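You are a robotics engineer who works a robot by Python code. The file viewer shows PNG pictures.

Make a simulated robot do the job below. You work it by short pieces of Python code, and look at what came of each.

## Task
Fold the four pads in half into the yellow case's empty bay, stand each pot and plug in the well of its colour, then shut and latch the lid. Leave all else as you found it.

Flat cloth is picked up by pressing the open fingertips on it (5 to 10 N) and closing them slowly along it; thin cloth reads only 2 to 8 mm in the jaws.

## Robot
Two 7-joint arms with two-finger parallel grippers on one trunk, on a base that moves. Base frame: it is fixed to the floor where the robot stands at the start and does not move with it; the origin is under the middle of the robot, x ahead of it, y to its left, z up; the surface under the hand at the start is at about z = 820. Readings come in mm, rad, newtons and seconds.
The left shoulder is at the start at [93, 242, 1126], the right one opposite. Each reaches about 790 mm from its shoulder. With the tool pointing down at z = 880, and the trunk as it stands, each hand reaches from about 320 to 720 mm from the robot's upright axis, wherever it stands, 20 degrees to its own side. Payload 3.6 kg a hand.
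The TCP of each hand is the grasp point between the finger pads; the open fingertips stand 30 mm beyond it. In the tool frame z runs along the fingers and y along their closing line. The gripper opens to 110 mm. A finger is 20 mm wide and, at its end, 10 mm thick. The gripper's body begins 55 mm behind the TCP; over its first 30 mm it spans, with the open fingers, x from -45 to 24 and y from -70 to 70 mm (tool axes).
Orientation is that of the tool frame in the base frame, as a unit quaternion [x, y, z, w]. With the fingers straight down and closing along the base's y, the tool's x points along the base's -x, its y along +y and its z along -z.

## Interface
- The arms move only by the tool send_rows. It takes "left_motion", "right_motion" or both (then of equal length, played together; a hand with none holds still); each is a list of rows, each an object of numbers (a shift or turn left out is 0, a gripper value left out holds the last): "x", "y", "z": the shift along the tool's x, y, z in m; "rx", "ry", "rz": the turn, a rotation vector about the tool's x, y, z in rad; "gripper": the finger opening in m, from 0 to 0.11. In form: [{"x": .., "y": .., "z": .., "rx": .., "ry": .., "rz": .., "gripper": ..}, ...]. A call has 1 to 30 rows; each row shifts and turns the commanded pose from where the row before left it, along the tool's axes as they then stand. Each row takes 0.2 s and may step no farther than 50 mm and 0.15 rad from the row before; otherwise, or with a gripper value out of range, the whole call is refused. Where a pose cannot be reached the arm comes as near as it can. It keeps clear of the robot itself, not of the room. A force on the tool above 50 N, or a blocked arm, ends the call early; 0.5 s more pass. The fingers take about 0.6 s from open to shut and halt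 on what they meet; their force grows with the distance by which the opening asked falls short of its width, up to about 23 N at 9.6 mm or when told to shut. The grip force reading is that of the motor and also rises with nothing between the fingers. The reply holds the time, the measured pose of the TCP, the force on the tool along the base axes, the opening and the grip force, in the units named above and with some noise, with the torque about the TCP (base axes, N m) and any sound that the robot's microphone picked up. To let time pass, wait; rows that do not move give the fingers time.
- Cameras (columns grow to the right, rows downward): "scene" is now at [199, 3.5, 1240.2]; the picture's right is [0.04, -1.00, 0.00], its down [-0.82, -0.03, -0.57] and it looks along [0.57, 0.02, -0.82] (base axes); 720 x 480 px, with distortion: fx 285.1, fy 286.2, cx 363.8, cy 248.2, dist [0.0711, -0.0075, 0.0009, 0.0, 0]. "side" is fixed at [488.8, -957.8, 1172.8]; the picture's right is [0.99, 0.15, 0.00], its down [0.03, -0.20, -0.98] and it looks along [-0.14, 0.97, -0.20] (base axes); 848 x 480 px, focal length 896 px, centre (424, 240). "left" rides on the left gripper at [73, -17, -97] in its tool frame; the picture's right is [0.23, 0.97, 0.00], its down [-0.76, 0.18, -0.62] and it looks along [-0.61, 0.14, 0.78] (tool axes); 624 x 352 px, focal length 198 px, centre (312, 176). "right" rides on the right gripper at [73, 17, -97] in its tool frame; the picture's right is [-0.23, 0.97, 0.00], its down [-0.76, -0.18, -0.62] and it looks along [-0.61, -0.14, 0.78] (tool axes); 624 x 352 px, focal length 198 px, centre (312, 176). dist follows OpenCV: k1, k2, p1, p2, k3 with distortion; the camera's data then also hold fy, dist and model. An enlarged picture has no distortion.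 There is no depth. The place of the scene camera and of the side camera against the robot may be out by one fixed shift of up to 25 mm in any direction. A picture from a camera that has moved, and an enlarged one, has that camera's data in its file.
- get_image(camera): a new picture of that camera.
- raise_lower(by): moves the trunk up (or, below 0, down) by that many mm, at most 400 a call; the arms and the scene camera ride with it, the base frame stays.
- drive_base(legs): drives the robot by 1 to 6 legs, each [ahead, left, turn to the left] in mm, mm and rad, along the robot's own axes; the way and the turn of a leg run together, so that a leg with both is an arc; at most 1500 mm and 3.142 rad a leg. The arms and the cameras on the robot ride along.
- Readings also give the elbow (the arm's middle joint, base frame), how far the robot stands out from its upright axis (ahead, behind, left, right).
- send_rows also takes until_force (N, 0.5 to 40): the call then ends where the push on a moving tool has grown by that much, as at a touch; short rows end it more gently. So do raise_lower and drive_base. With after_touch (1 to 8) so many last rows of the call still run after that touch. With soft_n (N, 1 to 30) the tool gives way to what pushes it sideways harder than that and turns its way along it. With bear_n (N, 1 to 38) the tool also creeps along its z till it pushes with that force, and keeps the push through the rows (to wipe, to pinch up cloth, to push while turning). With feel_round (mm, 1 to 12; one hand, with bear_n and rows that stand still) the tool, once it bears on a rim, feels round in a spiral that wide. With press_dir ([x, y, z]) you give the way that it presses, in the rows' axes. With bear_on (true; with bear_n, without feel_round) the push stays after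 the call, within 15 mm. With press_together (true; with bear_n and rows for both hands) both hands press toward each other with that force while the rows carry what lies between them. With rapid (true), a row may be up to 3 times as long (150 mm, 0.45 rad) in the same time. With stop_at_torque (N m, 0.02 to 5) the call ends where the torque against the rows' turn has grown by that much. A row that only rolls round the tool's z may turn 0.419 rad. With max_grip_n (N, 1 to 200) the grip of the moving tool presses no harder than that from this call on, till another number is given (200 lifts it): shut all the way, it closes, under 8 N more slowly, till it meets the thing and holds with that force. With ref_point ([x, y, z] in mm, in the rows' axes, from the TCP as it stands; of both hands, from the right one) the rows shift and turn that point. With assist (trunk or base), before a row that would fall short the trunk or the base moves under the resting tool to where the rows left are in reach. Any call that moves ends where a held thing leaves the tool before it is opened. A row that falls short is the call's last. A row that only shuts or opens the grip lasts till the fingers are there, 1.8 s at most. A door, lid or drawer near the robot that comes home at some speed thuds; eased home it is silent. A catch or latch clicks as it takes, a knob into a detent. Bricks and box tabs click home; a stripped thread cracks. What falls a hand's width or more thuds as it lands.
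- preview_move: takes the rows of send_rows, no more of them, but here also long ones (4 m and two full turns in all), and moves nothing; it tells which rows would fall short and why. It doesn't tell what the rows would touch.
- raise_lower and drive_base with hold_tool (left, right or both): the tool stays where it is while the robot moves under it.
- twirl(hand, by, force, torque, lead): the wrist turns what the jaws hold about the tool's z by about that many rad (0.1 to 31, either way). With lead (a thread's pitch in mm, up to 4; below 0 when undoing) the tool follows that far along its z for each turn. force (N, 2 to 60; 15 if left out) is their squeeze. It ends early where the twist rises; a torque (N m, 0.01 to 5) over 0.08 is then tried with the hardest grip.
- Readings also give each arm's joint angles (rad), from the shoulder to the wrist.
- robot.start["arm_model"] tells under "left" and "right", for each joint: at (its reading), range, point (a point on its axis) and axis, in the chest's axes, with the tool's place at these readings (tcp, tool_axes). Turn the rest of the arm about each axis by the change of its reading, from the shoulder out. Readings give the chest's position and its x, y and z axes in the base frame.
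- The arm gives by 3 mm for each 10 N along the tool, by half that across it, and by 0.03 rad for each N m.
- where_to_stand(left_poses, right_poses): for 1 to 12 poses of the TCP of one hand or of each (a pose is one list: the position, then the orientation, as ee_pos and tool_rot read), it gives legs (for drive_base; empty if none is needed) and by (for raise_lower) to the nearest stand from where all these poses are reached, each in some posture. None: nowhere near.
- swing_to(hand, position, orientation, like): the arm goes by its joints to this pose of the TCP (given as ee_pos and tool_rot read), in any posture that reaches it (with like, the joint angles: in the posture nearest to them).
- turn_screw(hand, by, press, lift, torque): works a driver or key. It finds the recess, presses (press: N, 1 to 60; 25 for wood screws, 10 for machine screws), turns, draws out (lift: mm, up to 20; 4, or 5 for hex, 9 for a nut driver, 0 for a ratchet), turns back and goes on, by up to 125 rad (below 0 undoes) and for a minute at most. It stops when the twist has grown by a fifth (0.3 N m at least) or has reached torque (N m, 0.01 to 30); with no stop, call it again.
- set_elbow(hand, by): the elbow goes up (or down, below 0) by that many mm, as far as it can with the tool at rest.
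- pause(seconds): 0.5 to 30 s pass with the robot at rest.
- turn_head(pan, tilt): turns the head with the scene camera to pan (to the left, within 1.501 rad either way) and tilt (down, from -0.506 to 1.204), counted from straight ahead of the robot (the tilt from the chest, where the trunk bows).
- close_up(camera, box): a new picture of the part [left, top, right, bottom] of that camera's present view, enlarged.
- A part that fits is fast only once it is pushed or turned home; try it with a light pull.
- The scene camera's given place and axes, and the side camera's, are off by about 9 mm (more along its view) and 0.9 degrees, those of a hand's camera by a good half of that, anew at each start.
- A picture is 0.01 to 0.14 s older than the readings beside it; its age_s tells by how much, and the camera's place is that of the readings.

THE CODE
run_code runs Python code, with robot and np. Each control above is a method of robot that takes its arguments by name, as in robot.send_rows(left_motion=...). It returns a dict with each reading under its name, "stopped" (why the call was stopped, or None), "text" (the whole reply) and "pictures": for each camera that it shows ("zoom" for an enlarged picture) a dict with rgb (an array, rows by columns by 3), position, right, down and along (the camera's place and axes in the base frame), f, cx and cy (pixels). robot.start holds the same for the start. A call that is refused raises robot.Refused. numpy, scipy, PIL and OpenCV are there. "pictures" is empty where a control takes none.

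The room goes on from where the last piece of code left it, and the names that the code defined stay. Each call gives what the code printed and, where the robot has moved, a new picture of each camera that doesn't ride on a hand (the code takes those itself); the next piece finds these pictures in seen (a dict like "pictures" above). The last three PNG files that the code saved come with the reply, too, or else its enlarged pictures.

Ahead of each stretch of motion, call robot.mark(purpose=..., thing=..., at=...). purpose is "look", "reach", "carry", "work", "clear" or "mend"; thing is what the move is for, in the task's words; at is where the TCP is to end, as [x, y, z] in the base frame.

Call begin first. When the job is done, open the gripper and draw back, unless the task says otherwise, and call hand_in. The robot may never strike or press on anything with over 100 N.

Request:
begin()

```text
The code runs in /workdir/runs/start0.
time: 0.0
left_ee_pos: [500.4, 202.5, 1040.8]
left_tool_rot: [-0.004, 1.0, 0.002, -0.003]
left_contact_force: [0.0, 0.0, 0.0]
left_moment: [0.0, 0.0, 0.0]
left_opening: 110.2
left_gripper_force: 0.1
left_joint angles: [1.97, 0.75, -1.494, 1.78, 2.524, -2.178, 1.826]
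left_elbow: [335.8, 433.0, 1176.0]
right_ee_pos: [440.5, -210.2, 1023.4]
right_tool_rot: [0.002, 1.0, 0.002, 0.003]
right_contact_force: [0.0, 0.0, 0.0]
right_moment: [0.0, 0.0, 0.0]
right_opening: 110.2
right_gripper_force: 0.0
right_joint angles: [2.122, 0.885, -1.688, 2.065, -1.946, 1.948, -2.599]
right_elbow: [301.0, -465.0, 1197.0]
trunk travel left (down, up): [-243.0, 520.0]
robot x, y, heading: [-0.2, 0.6, -0.002]
stands out: [560.0, 270.0, 500.0, 530.0]
chest position: [73.8, 0.0, 1129.7]
chest axes: [[0.979, 0.0, -0.204], [0.0, 1.0, 0.0], [0.204, 0.0, 0.979]]
head pan, tilt: [0.037, 0.958]
at 0 s; pictures: scene, side
```

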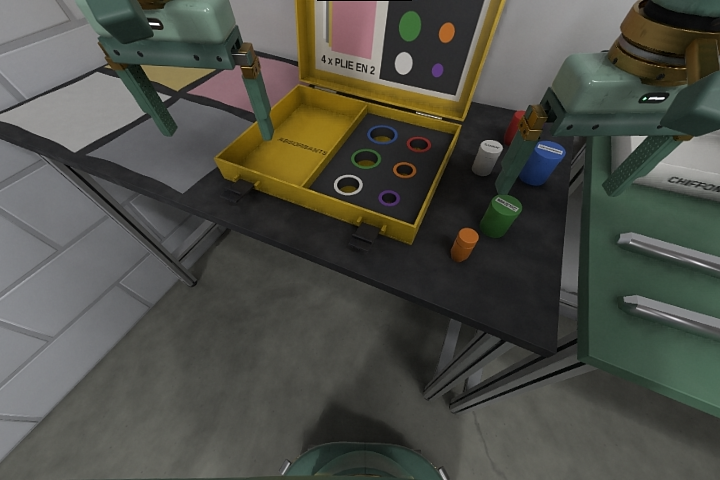

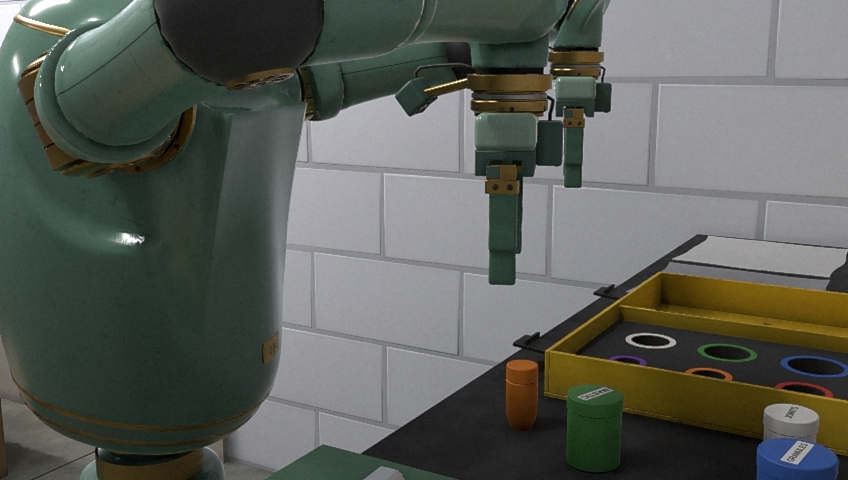

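```python
from PIL import Image
import json
def save(p,name):
    Image.fromarray(p['rgb']).save(name)
print(robot.start.keys())
print({k:(v if k!='rgb' else v.shape) for k,v in robot.start['pictures']['scene'].items()})
P0={}
for c in ['left','right','scene','side']:
    r=robot.get_image(camera=c); P0[c]=r['pictures'][c]
    print(c,{k:(v if k!='rgb' else v.shape) for k,v in P0[c].items()})
r=robot.close_up(camera='scene',box=[200,0,520,260]); z=r['pictures']['zoom']; save(z,'z1.png')
print({k:(v if k!='rgb' else v.shape) for k,v in z.items()})
Image.fromarray(P0['left']['rgb']).resize((1248,704),Image.LANCZOS).save('l.png')
Image.fromarray(P0['right']['rgb']).resize((1248,704),Image.LANCZOS).save('r.png')
print(json.dumps(robot.start['arm_model'],default=str))
```

```text
dict_keys(['stopped', 'text', 'time', 'left_ee_pos', 'left_tool_rot', 'left_contact_force', 'left_moment', 'left_opening', 'left_gripper_force', 'left_joint angles', 'left_elbow', 'right_ee_pos', 'right_tool_rot', 'right_contact_force', 'right_moment', 'right_opening', 'right_gripper_force', 'right_joint angles', 'right_elbow', 'trunk travel left (down, up)', 'robot x, y, heading', 'stands out', 'chest position', 'chest axes', 'head pan, tilt', 'pictures', 'arm_model'])
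{'position': array([ 199. ,    3.5, 1240.2]), 'right': array([ 0.0371, -0.9993,  0.    ]), 'down': array([-0.8177, -0.0303, -0.5748]), 'along': array([ 0.5744,  0.0213, -0.8183]), 'f': 285.1, 'cx': 363.8, 'cy': 248.2, 'fy': 286.2, 'dist': array([ 0.0711, -0.0075,  0.0009,  0.    ,  0.    ]), 'model': 'radial', 'age_s': 0.053, 'rgb': (480, 720, 3)}
left {'position': array([ 427.9,  184.1, 1138.3]), 'right': array([-0.2361,  0.9717,  0.0041]), 'down': array([0.7633, 0.1829, 0.6196]), 'along': array([ 0.6013,  0.1494, -0.7849]), 'f': 198.3, 'cx': 312.0, 'cy': 176.0, 'age_s': 0.025, 'rgb': (352, 624, 3)}
right {'position': array([ 367.2, -192.7, 1120.6]), 'right': array([0.2314, 0.9728, 0.0047]), 'down': array([ 0.7571, -0.1832,  0.627 ]), 'along': array([ 0.6109, -0.1415, -0.7789]), 'f': 198.3, 'cx': 312.0, 'cy': 176.0, 'age_s': 0.033, 'rgb': (352, 624, 3)}
scene {'position': array([ 199. ,    3.5, 1240.2]), 'right': array([ 0.0371, -0.9993,  0.    ]), 'down': array([-0.8177, -0.0303, -0.5748]), 'along': array([ 0.5744,  0.0213, -0.8183]), 'f': 285.1, 'cx': 363.8, 'cy': 248.2, 'fy': 286.2, 'dist': array([ 0.0711, -0.0075,  0.0009,  0.    ,  0.    ]), 'model': 'radial', 'age_s': 0.053, 'rgb': (480, 720, 3)}
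side {'position': array([ 488.8, -957.8, 1172.8]), 'right': array([0.9892, 0.1464, 0.    ]), 'down': array([ 0.0289, -0.1951, -0.9803]), 'along': array([-0.1435,  0.9698, -0.1973]), 'f': 895.7, 'cx': 424.0, 'cy': 240.0, 'age_s': 0.048, 'rgb': (480, 848, 3)}
{'position': array([ 199. ,    3.5, 1240.2]), 'right': array([ 0.0371, -0.9993,  0.    ]), 'down': array([-0.8177, -0.0303, -0.5748]), 'along': array([ 0.5744,  0.0213, -0.8183]), 'f': 553.4, 'cx': 366.9, 'cy': 459.2, 'age_s': 0.053, 'rgb': (482, 720, 3)}
{"left": {"at": [1.97048, 0.75014, -1.49313, 1.78076, 2.52287, -2.17887, 1.82527], "range": [[-1.15192, 2.96706], [-0.40143, 2.56563], [-2.56563, 2.56563], [0.03491, 2.51327], [-2.86234, 2.86234], [-2.86234, 2.86234], [-3.00197, 3.00197]], "point": [[19.3, 173.7, 0.2], [19.3, 241.7, 0.2], [82.3, 305.5, 26.8], [246.9, 433.2, 98.9], [310.5, 369.3, 133.9], [397.0, 201.8, 186.7], [408.0, 201.9, 132.8]], "axis": [[0.0, -1.0, 0.0], [-0.3897, 0.0, 0.921], [-0.6738, -0.6817, -0.2851], [0.4372, -0.0567, -0.8976], [-0.4422, 0.8555, -0.2694], [-0.9229, 0.2094, 0.3232], [-0.1994, -0.0027, 0.9799]], "slides": [false, false, false, false, false, false, false], "tcp": [434.9, 202.3, 0.5], "tool_axes": [[-0.9799, -0.0085, -0.1994], [-0.0089, 1.0, 0.0009], [0.1994, 0.0027, -0.9799]]}, "right": {"at": [2.12145, 0.88506, -1.68738, 2.06525, -1.94604, 1.94709, -2.59949], "range": [[-1.15192, 2.96706], [-0.40143, 2.56563], [-2.56563, 2.56563], [0.03491, 2.51327], [-2.86234, 2.86234], [-2.86234, 2.86234], [-3.00197, 3.00197]], "point": [[19.3, -173.7, 0.2], [19.3, -241.7, 0.2], [69.8, -314.1, 31.2], [208.5, -464.8, 112.5], [266.7, -391.1, 135.3], [339.9, -210.7, 156.8], [351.5, -210.6, 103.1]], "axis": [[0.0, -1.0, 0.0], [0.5238, 0.0, -0.8518], [0.5395, -0.7739, 0.3317], [-0.4436, 0.0737,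 0.8932], [0.374, 0.9209, 0.1098], [-0.3284, 0.7456, -0.5799], [0.2107, 0.0034, -0.9776]], "slides": [false, false, false, false, false, false, false], "tcp": [379.9, -210.1, -28.9], "tool_axes": [[-0.9776, 0.0048, -0.2107], [0.004, 1.0, 0.0043], [0.2107, 0.0034, -0.9776]]}}
at 0 s; pictures: z1.png, l.png, r.png
```

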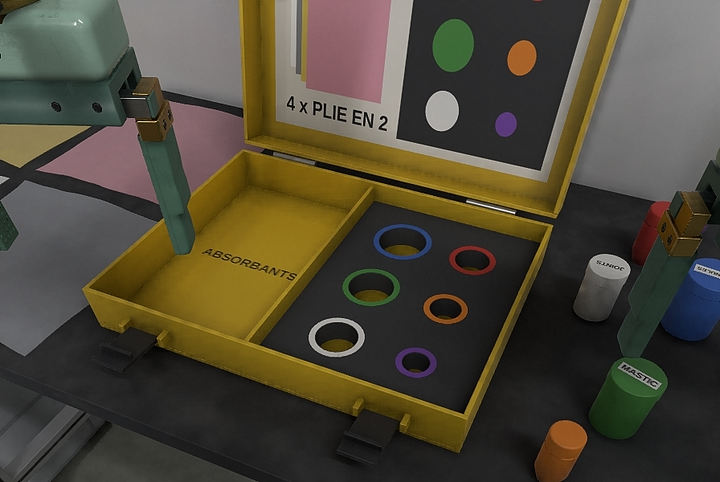

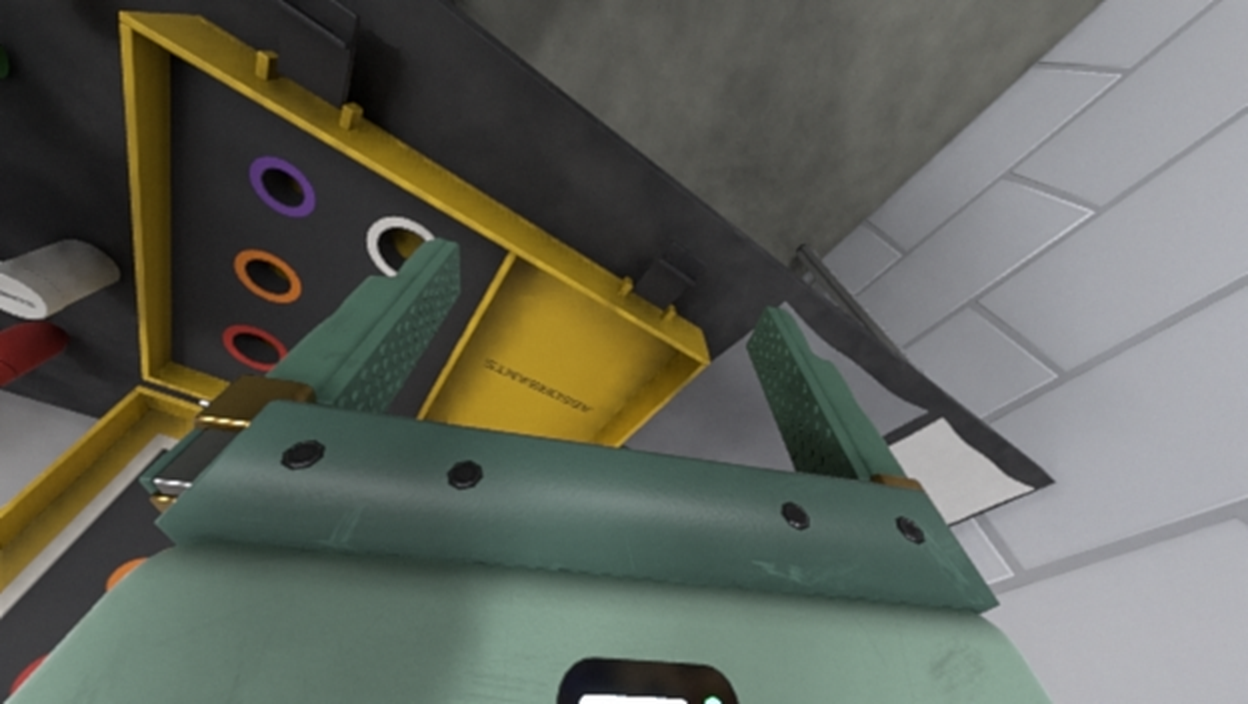

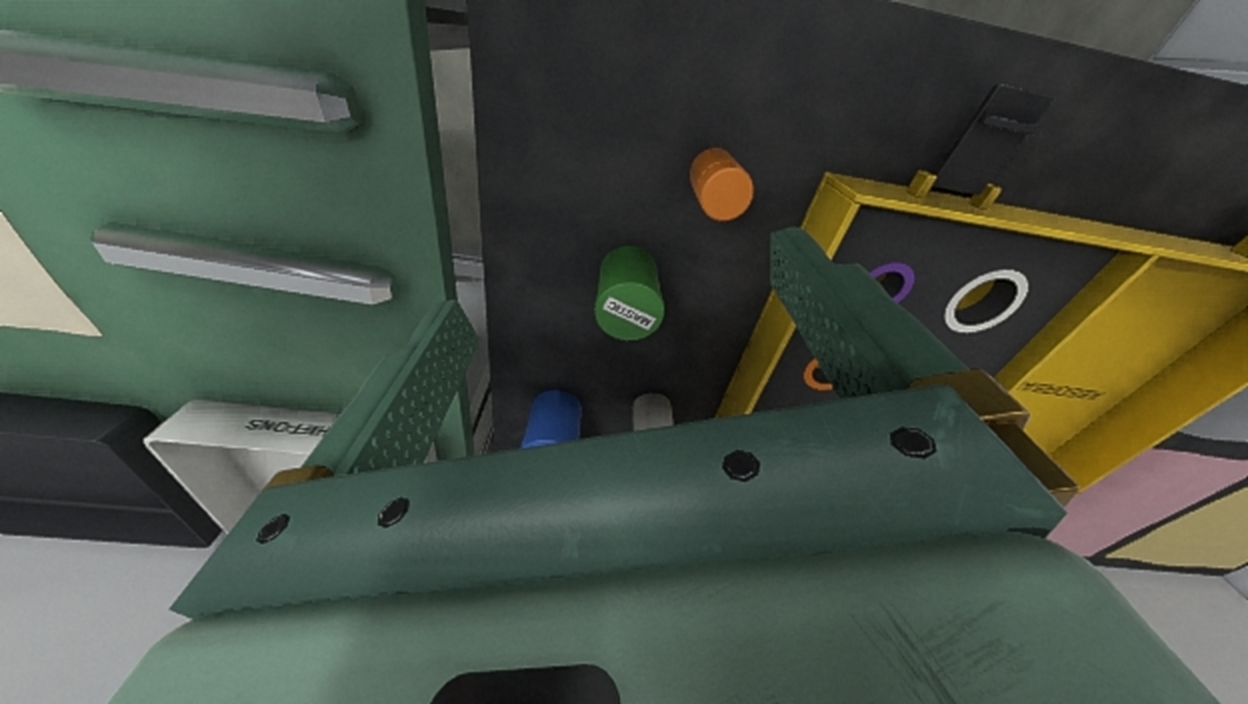

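```python
r=robot.close_up(camera='scene',box=[0,20,320,233]); z=r['pictures']['zoom']; save(z,'z1.png')
r=robot.close_up(camera='scene',box=[420,80,640,280]); z=r['pictures']['zoom']; save(z,'z2.png')
r=robot.close_up(camera='side',box=[488,220,848,480]); z=r['pictures']['zoom']; save(z,'z3.png')
```

```text
at 0 s; pictures: z1.png, z2.png, z3.png
```

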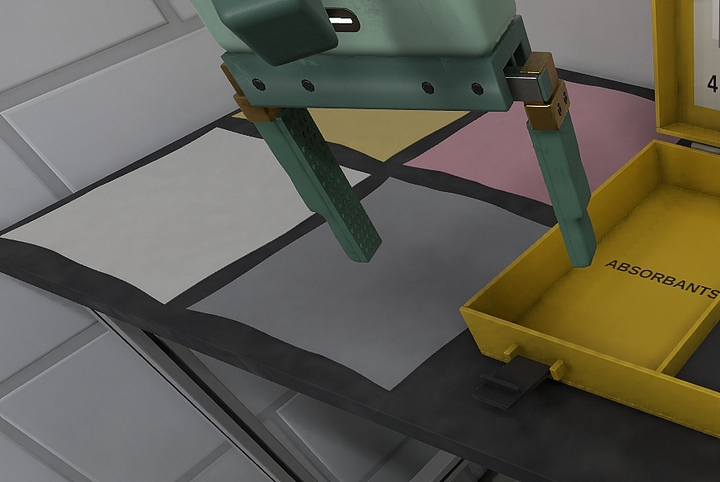

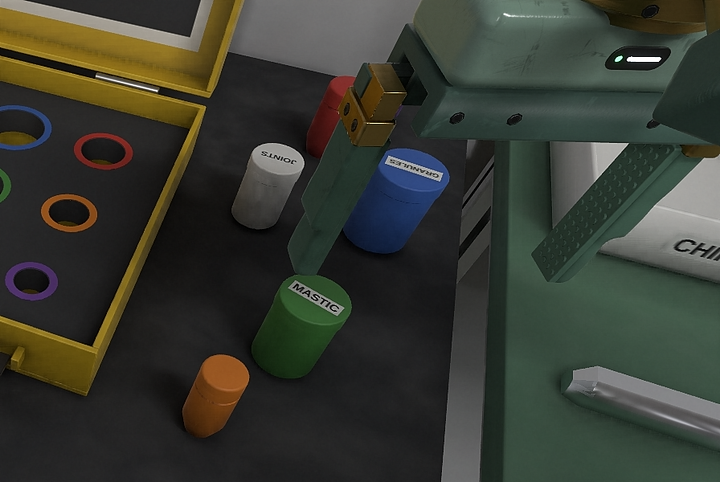

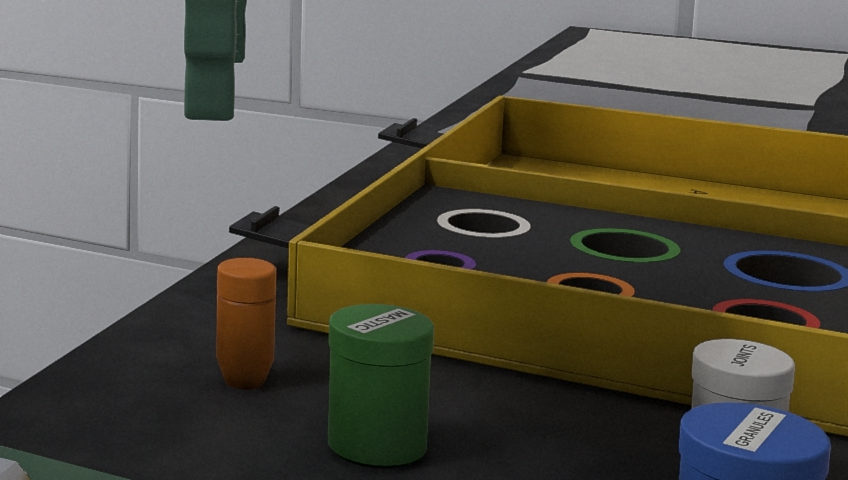

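```python
import cv2
from scipy.spatial.transform import Rotation as Rot
np.set_printoptions(precision=1,suppress=True,linewidth=150)
def ray(p,u,v):
    if 'dist' in p and p.get('dist') is not None:
        K=np.array([[p['f'],0,p['cx']],[0,p.get('fy',p['f']),p['cy']],[0,0,1.]])
        x,y=cv2.undistortPoints(np.array([[[u,v]]],float),K,np.array(p['dist'],float))[0,0]
    else:
        x,y=(u-p['cx'])/p['f'],(v-p['cy'])/p['f']
    d=np.array(p['along'])+x*np.array(p['right'])+y*np.array(p['down'])
    return np.array(p['position'],float),d/np.linalg.norm(d)
def onz(p,u,v,z):
    o,d=ray(p,u,v); return o+d*(z-o[2])/d[2]
def proj(p,X):
    X=np.array(X,float)-p['position']
    x,y,w=X@p['right'],X@p['down'],X@p['along']
    x/=w;y/=w
    if 'dist' in p and p.get('dist') is not None:
        k1,k2,p1,p2,k3=p['dist'];r2=x*x+y*y;k=1+k1*r2+k2*r2*r2+k3*r2**3
        x,y=x*k+2*p1*x*y+p2*(r2+2*x*x),y*k+p1*(r2+2*y*y)+2*p2*x*y
        return np.array([p['f']*x+p['cx'],p['fy']*y+p['cy']])
    return np.array([p['f']*x+p['cx'],p['f']*y+p['cy']])
def tri(obs):
    A=np.zeros((3,3));b=np.zeros(3)
    for p,u,v in obs:
        o,d=ray(p,u,v);M=np.eye(3)-np.outer(d,d);A+=M;b+=M@o
    X=np.linalg.solve(A,b)
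    return X,[round(float(np.linalg.norm(np.cross(X-ray(p,u,v)[0],ray(p,u,v)[1]))),1) for p,u,v in obs]
def zoom(cam,box,name=None):
    z=robot.close_up(camera=cam,box=list(box))['pictures']['zoom']
    if name: save(z,name)
    return z
ZA=zoom('scene',[200,0,520,260]); ZB=zoom('scene',[0,20,320,233]); ZC=zoom('scene',[420,80,640,280]); ZS=zoom('side',[488,220,848,480])
L=P0['left'];R=P0['right']
print('white well',tri([(ZA,336,337),(ZS,484,222),(R,986/2,301/2)]))
print('purple well',tri([(ZA,416,362),(ZS,440,260),(L,282/2,186/2)]))
print('orange well',tri([(ZA,445,309),(ZS,591,286),(L,267/2,276/2)]))
print('green well',tri([(ZA,371,287),(ZS,625,245)]))
print('blue well',tri([(ZA,402,242),(ZS,787,270)]))
print('red well',tri([(ZA,472,260),(ZS,766,314),(L,256/2,347/2)]))
print('FR top',tri([(ZA,470,422),(ZS,291,242),(L,121/2,13/2),(R,857/2,200/2)]))
print('FL top',tri([(ZA,84,289),(ZS,502,96),(L,709/2,362/2)]))
print('orange top',tri([(ZC,225,373),(ZS,247,267),(R,724/2,194/2)]))
print('green top',tri([(ZC,316,300),(ZS,381,321),(R,630/2,311/2)]))
print('white top',tri([(ZC,278,159),(ZS,743,355)]))
print('blue top',tri([(ZC,413,170),(ZS,755,430)]))
print('FR bottom',tri([(ZA,459,452),(ZS,288,323),(R,829/2,173/2)]))
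for n,uv in dict(g_fl=(187,308),g_fr=(391,390),g_bl=(389,177),w_fl=(0,237),w_fr=(165,303),w_bl=(217,127),w_br=(369,175),y_fr=(384,162),p_fl=(403,164)).items():
    print(n,onz(ZB,*uv,822))
for uv in [(0,140),(556,353),(575,125)]: print(onz(P0['scene'],*uv,820))
```

```text
white well (array([600.4,  48.2, 859.6]), [8.8, 1.0, 9.2])
purple well (array([567.9, -26.4, 859.7]), [9.9, 1.9, 10.5])
orange well (array([646.7, -58.1, 858.5]), [9.2, 2.0, 10.6])
green well (array([682.2,  16.6, 862.2]), [4.2, 4.2])
blue well (array([764.5, -16. , 862.2]), [3.9, 3.9])
red well (array([729.8, -91.5, 858.1]), [9.6, 2.5, 11.9])
FR top (array([482.4, -69. , 877.6]), [9.9, 2.5, 7.6, 6.2])
FL top (array([635.1, 304.8, 880.4]), [10.9, 3.5, 13.5])
orange top (array([ 461. , -148.4,  891.6]), [10.7, 1.9, 12.0])
green top (array([ 525.5, -218.8,  891.9]), [9.8, 2.0, 11.6])
white top (array([ 688.2, -225.2,  890.7]), [3.3, 3.3])
blue top (array([ 669. , -321.9,  897.4]), [3.2, 3.2])
FR bottom (array([483. , -69.8, 833.9]), [10.1, 2.1, 10.0])
g_fl [716.8 623.5 822. ]
g_fr [613.6 381.5 822. ]
g_bl [961.6 521.9 822. ]
w_fl [825.9 891.3 822. ]
w_fr [723.4 649.3 822. ]
w_bl [1072.9  789.7  822. ]
w_br [965.1 547.2 822. ]
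y_fr [995.1 541.3 822. ]
p_fl [991.4 516.6 822. ]
[753.7 821.4 820. ]
[ 326.7 -259.4  820. ]
[ 877.8 -485.1  820. ]
at 0 s; pictures: 011_zoom.png, 012_zoom.png, 013_zoom.png
```

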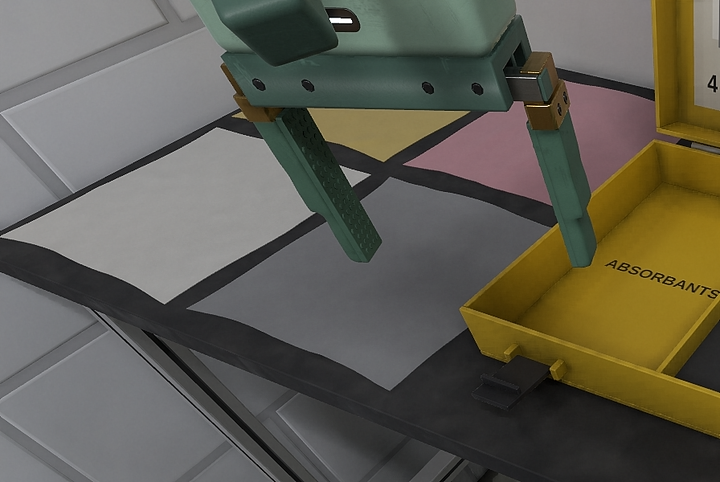

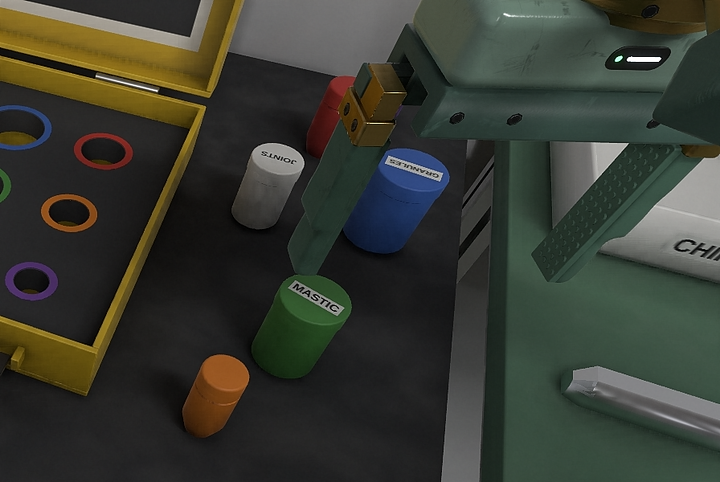

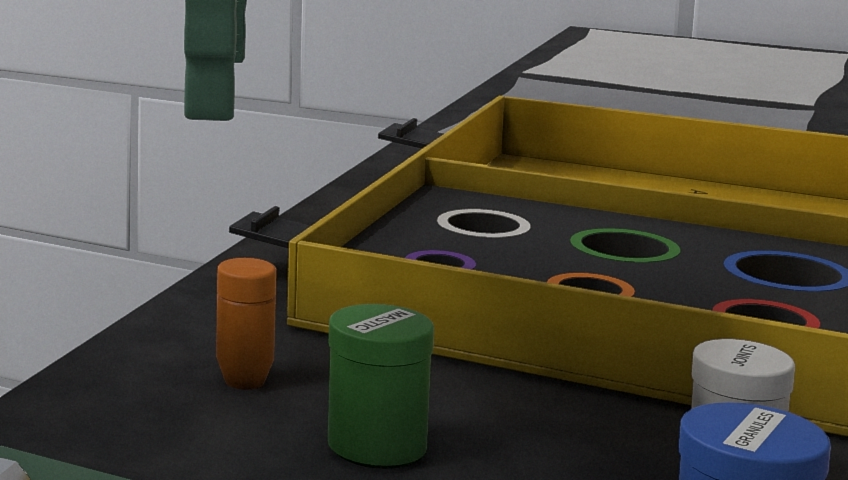

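```python
def pose(r,h):
    return np.array(r[h+'_ee_pos'],float),Rot.from_quat(r[h+'_tool_rot']).as_matrix()
S0=robot.start
def overlay(p,pts,name,scale=1,lines=[]):
    im=cv2.resize(p['rgb'],None,fx=scale,fy=scale,interpolation=cv2.INTER_CUBIC).copy()
    for X in pts:
        u,v=(proj(p,X)+0.0)*scale
        if abs(u)<1e4 and abs(v)<1e4: cv2.circle(im,(int(round(u)),int(round(v))),2,(255,0,0),-1)
    for ln in lines:
        q=np.array([proj(p,X)*scale for X in ln])
        cv2.polylines(im,[np.round(q*16).astype(np.int32)],False,(0,255,255),1,cv2.LINE_AA,4)
    Image.fromarray(im).save(name); return im
def tipsT(op=110.2):
    return [np.array([x,s*(op/2+t),30.]) for s in (-1,1) for t in (0,10) for x in (-10,10)]
def tips(r,h):
    p,Rm=pose(r,h); return [p+Rm@t for t in tipsT(r[h+'_opening'])]
Z1=zoom('scene',[130,60,290,167]); Z2=zoom('scene',[480,120,640,227]); Z3=zoom('side',[440,150,700,297])
overlay(Z1,tips(S0,'left'),'z1.png',1.5);overlay(Z2,tips(S0,'right'),'z2.png',1.5);overlay(Z3,tips(S0,'left')+tips(S0,'right'),'z3.png',1.5);
```

```text
at 0 s; pictures: z1.png, z2.png, z3.png
```

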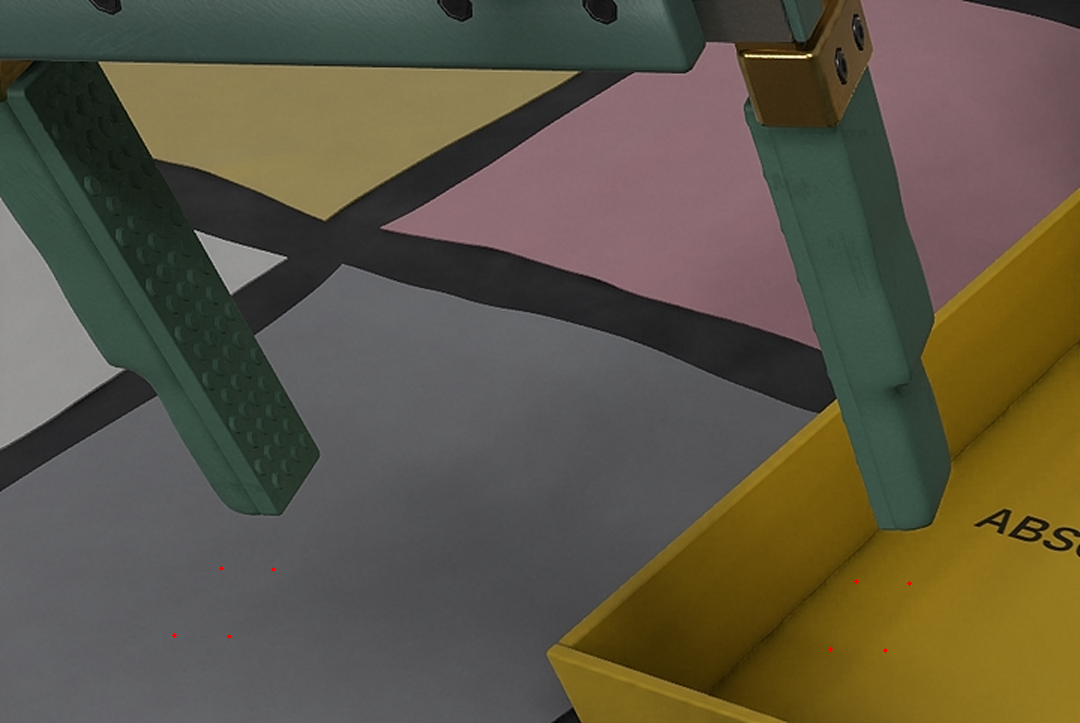

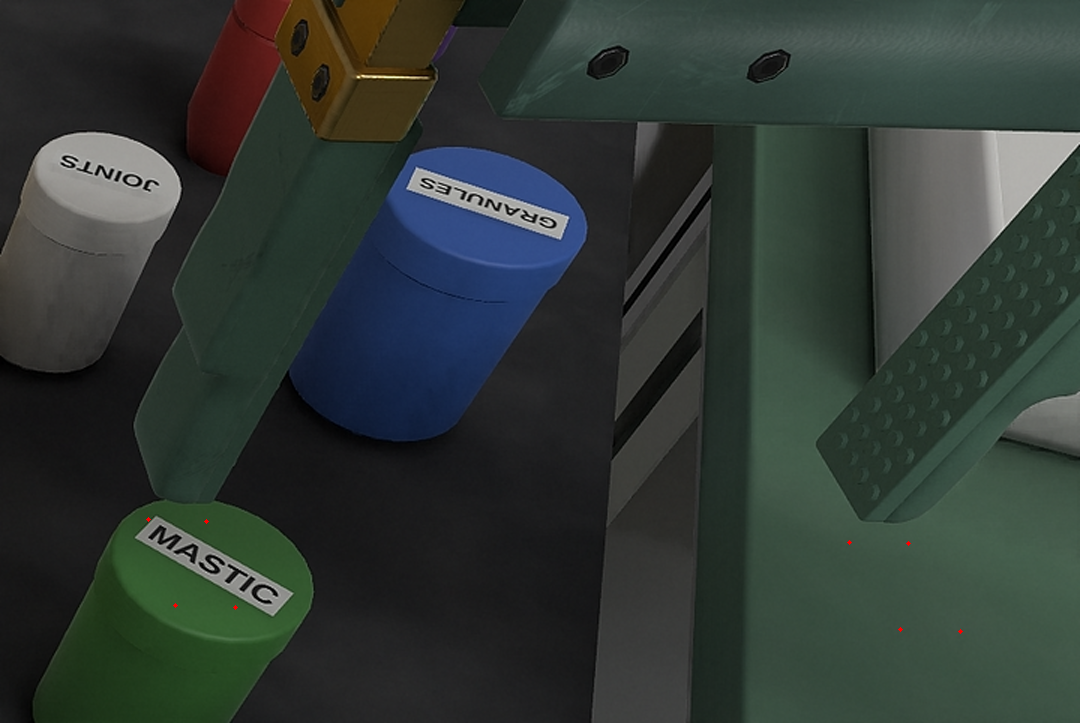

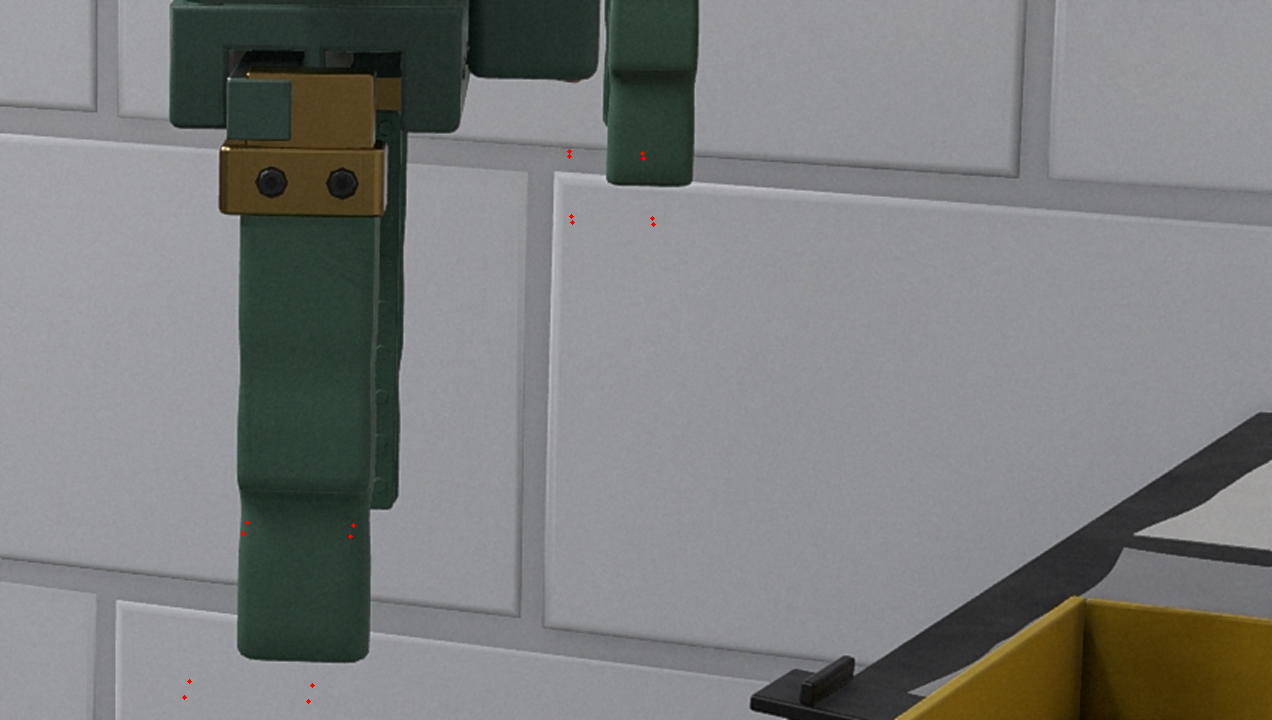

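```python
ZL1=zoom('left',[40,0,300,200]);ZL2=zoom('left',[280,100,540,280]);ZR1=zoom('right',[280,20,560,200])
overlay(ZL1,tips(S0,'left'),'z1.png',2);overlay(ZL2,tips(S0,'left'),'z2.png',2);overlay(ZR1,tips(S0,'right'),'z3.png',2);
```

```text
at 0 s; pictures: z1.png, z2.png, z3.png
```

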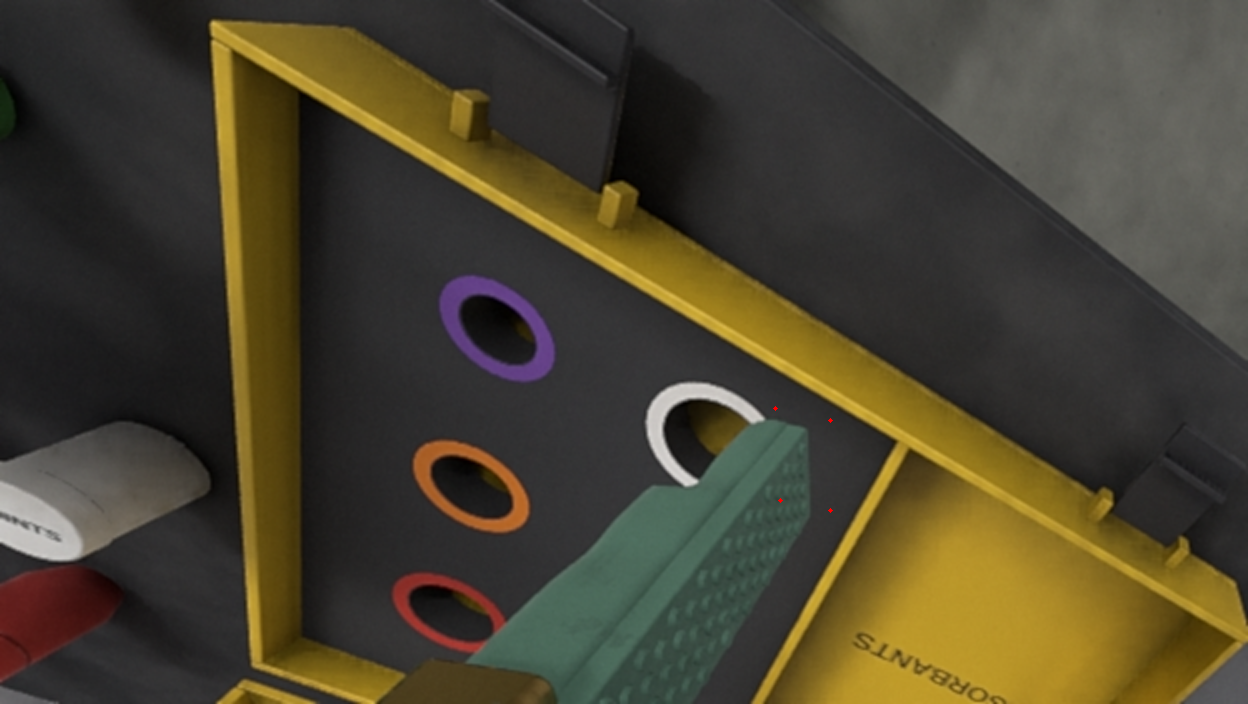

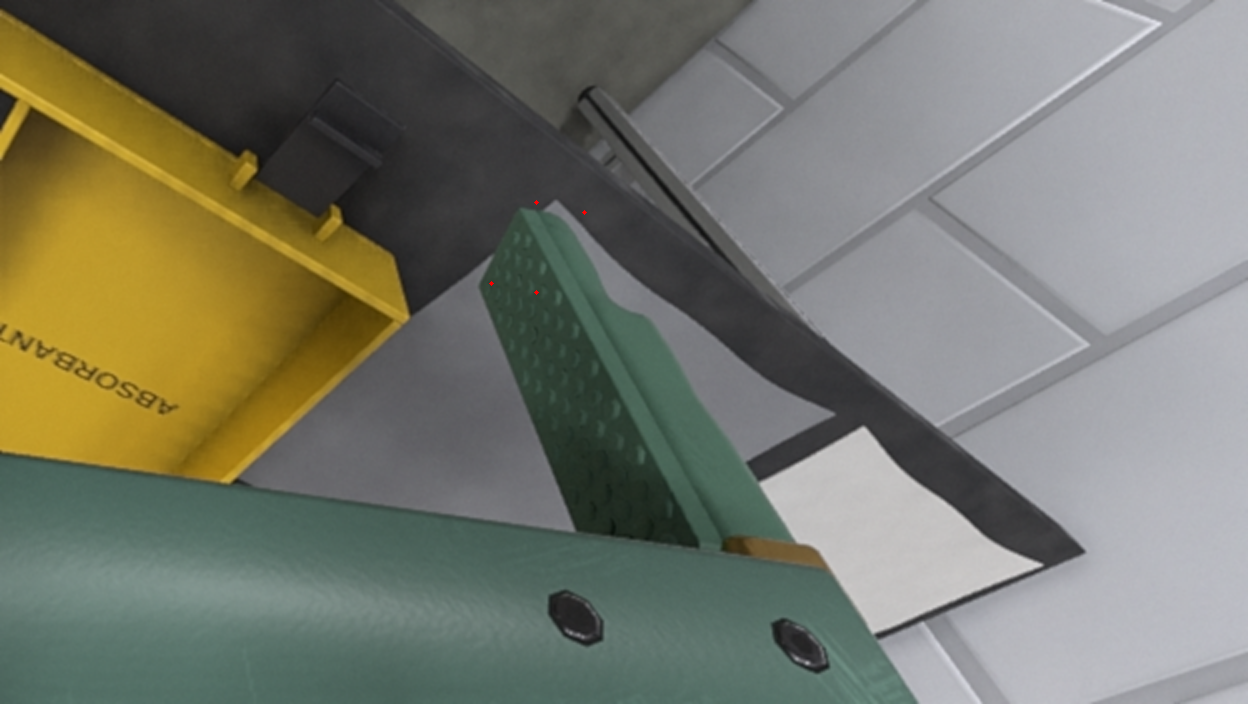

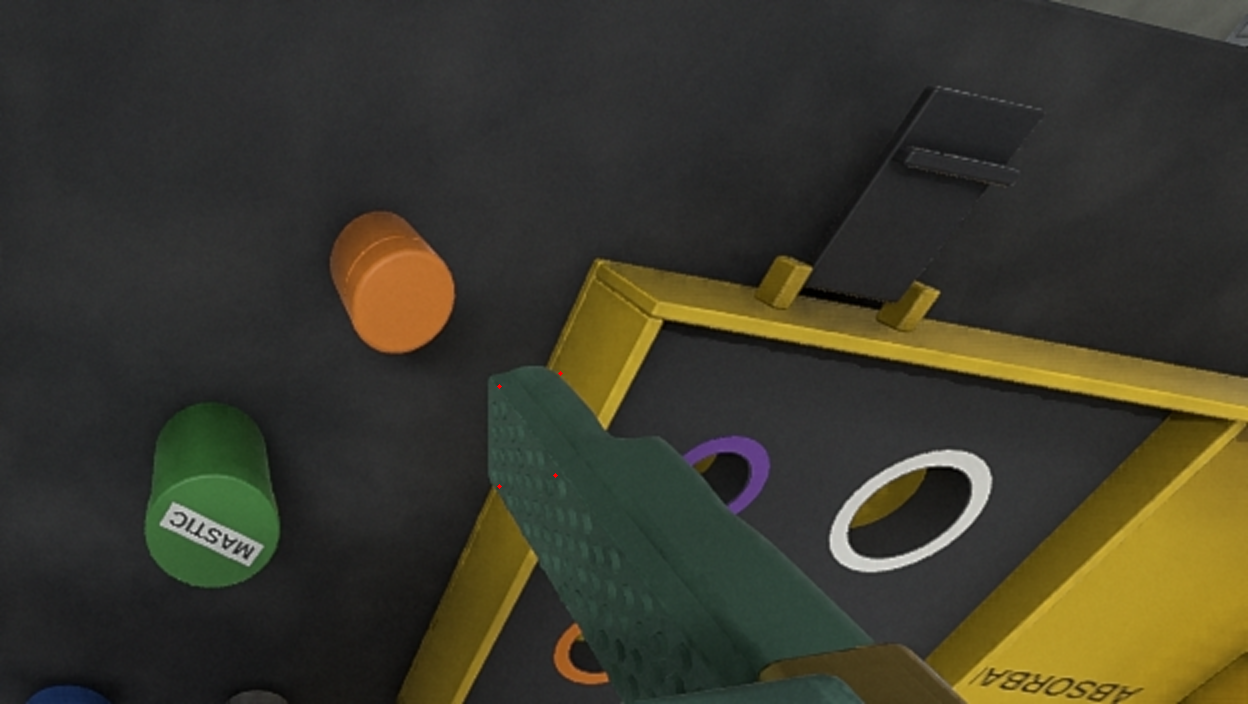

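```python
ZD=zoom('scene',[290,140,450,260]);ZE=zoom('scene',[200,70,380,220]);ZF=zoom('scene',[340,0,520,160])
overlay(ZD,[],'z1.png',1.5);overlay(ZE,[],'z2.png',1.5);overlay(ZF,[],'z3.png',1.5);
ZR2=zoom('right',[160,100,420,250]);ZR3=zoom('right',[480,180,624,300])
```

```text
at 0 s; pictures: z1.png, z2.png, z3.png
```

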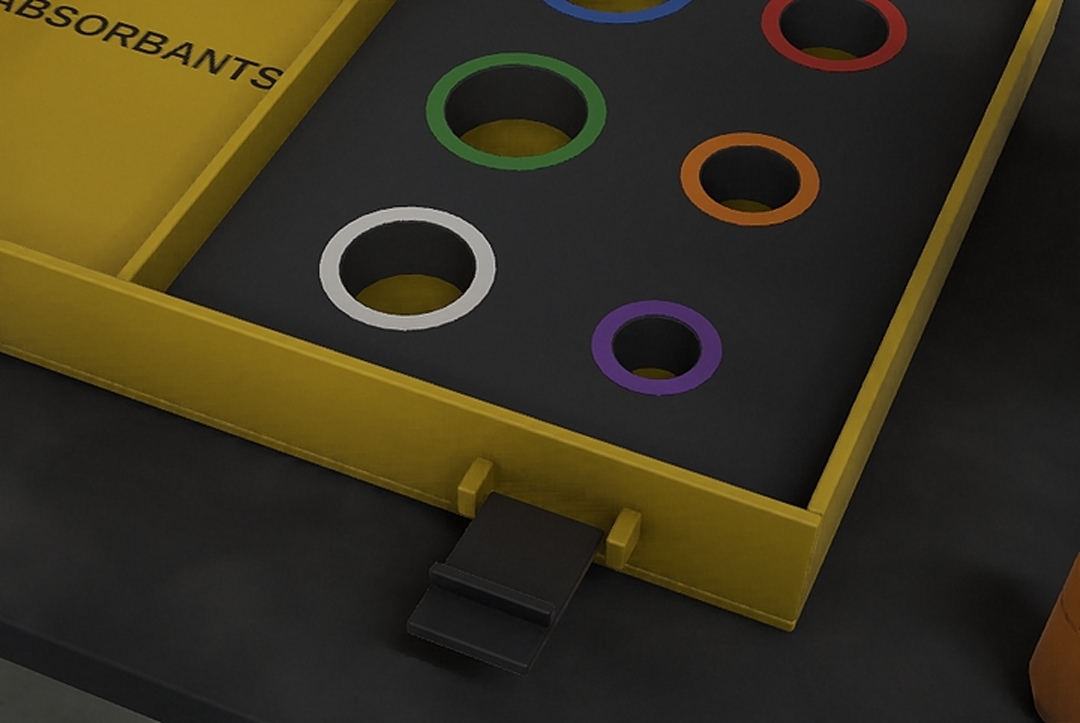

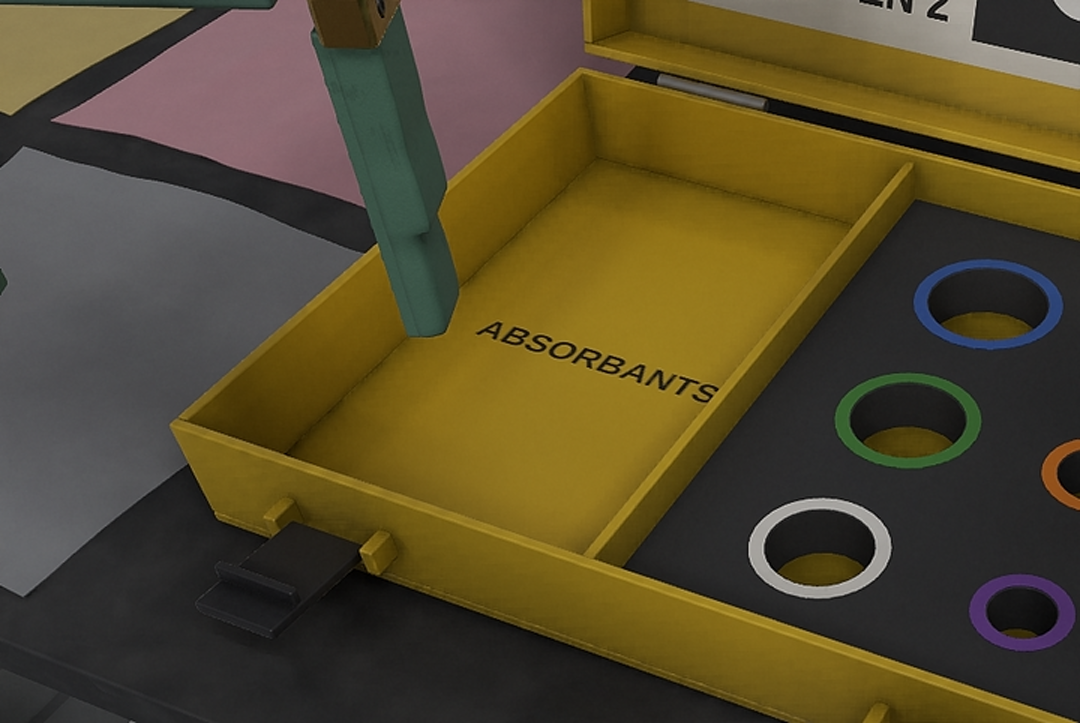

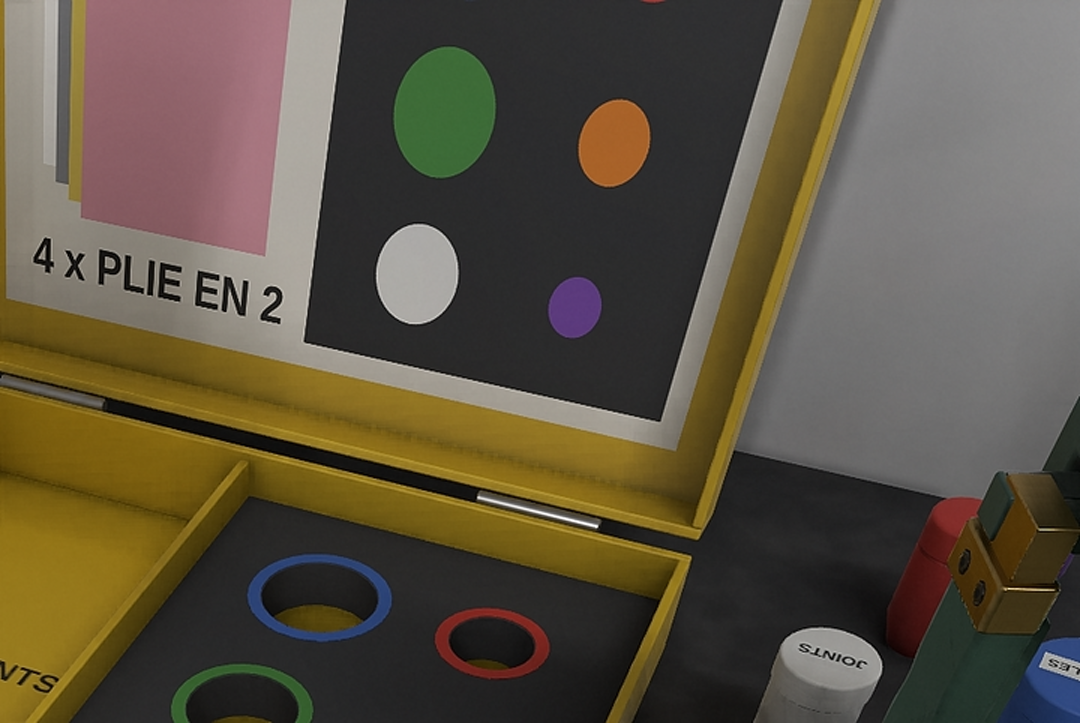

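```python
ZS2=zoom('side',[500,290,660,420]);ZS3=zoom('side',[580,220,848,372])
overlay(ZS2,[],'z1.png',1.5);overlay(ZS3,[],'z2.png',1.5);overlay(ZR2,tips(S0,'right'),'z3.png',2);
```

```text
at 0 s; pictures: z1.png, z2.png, z3.png
```

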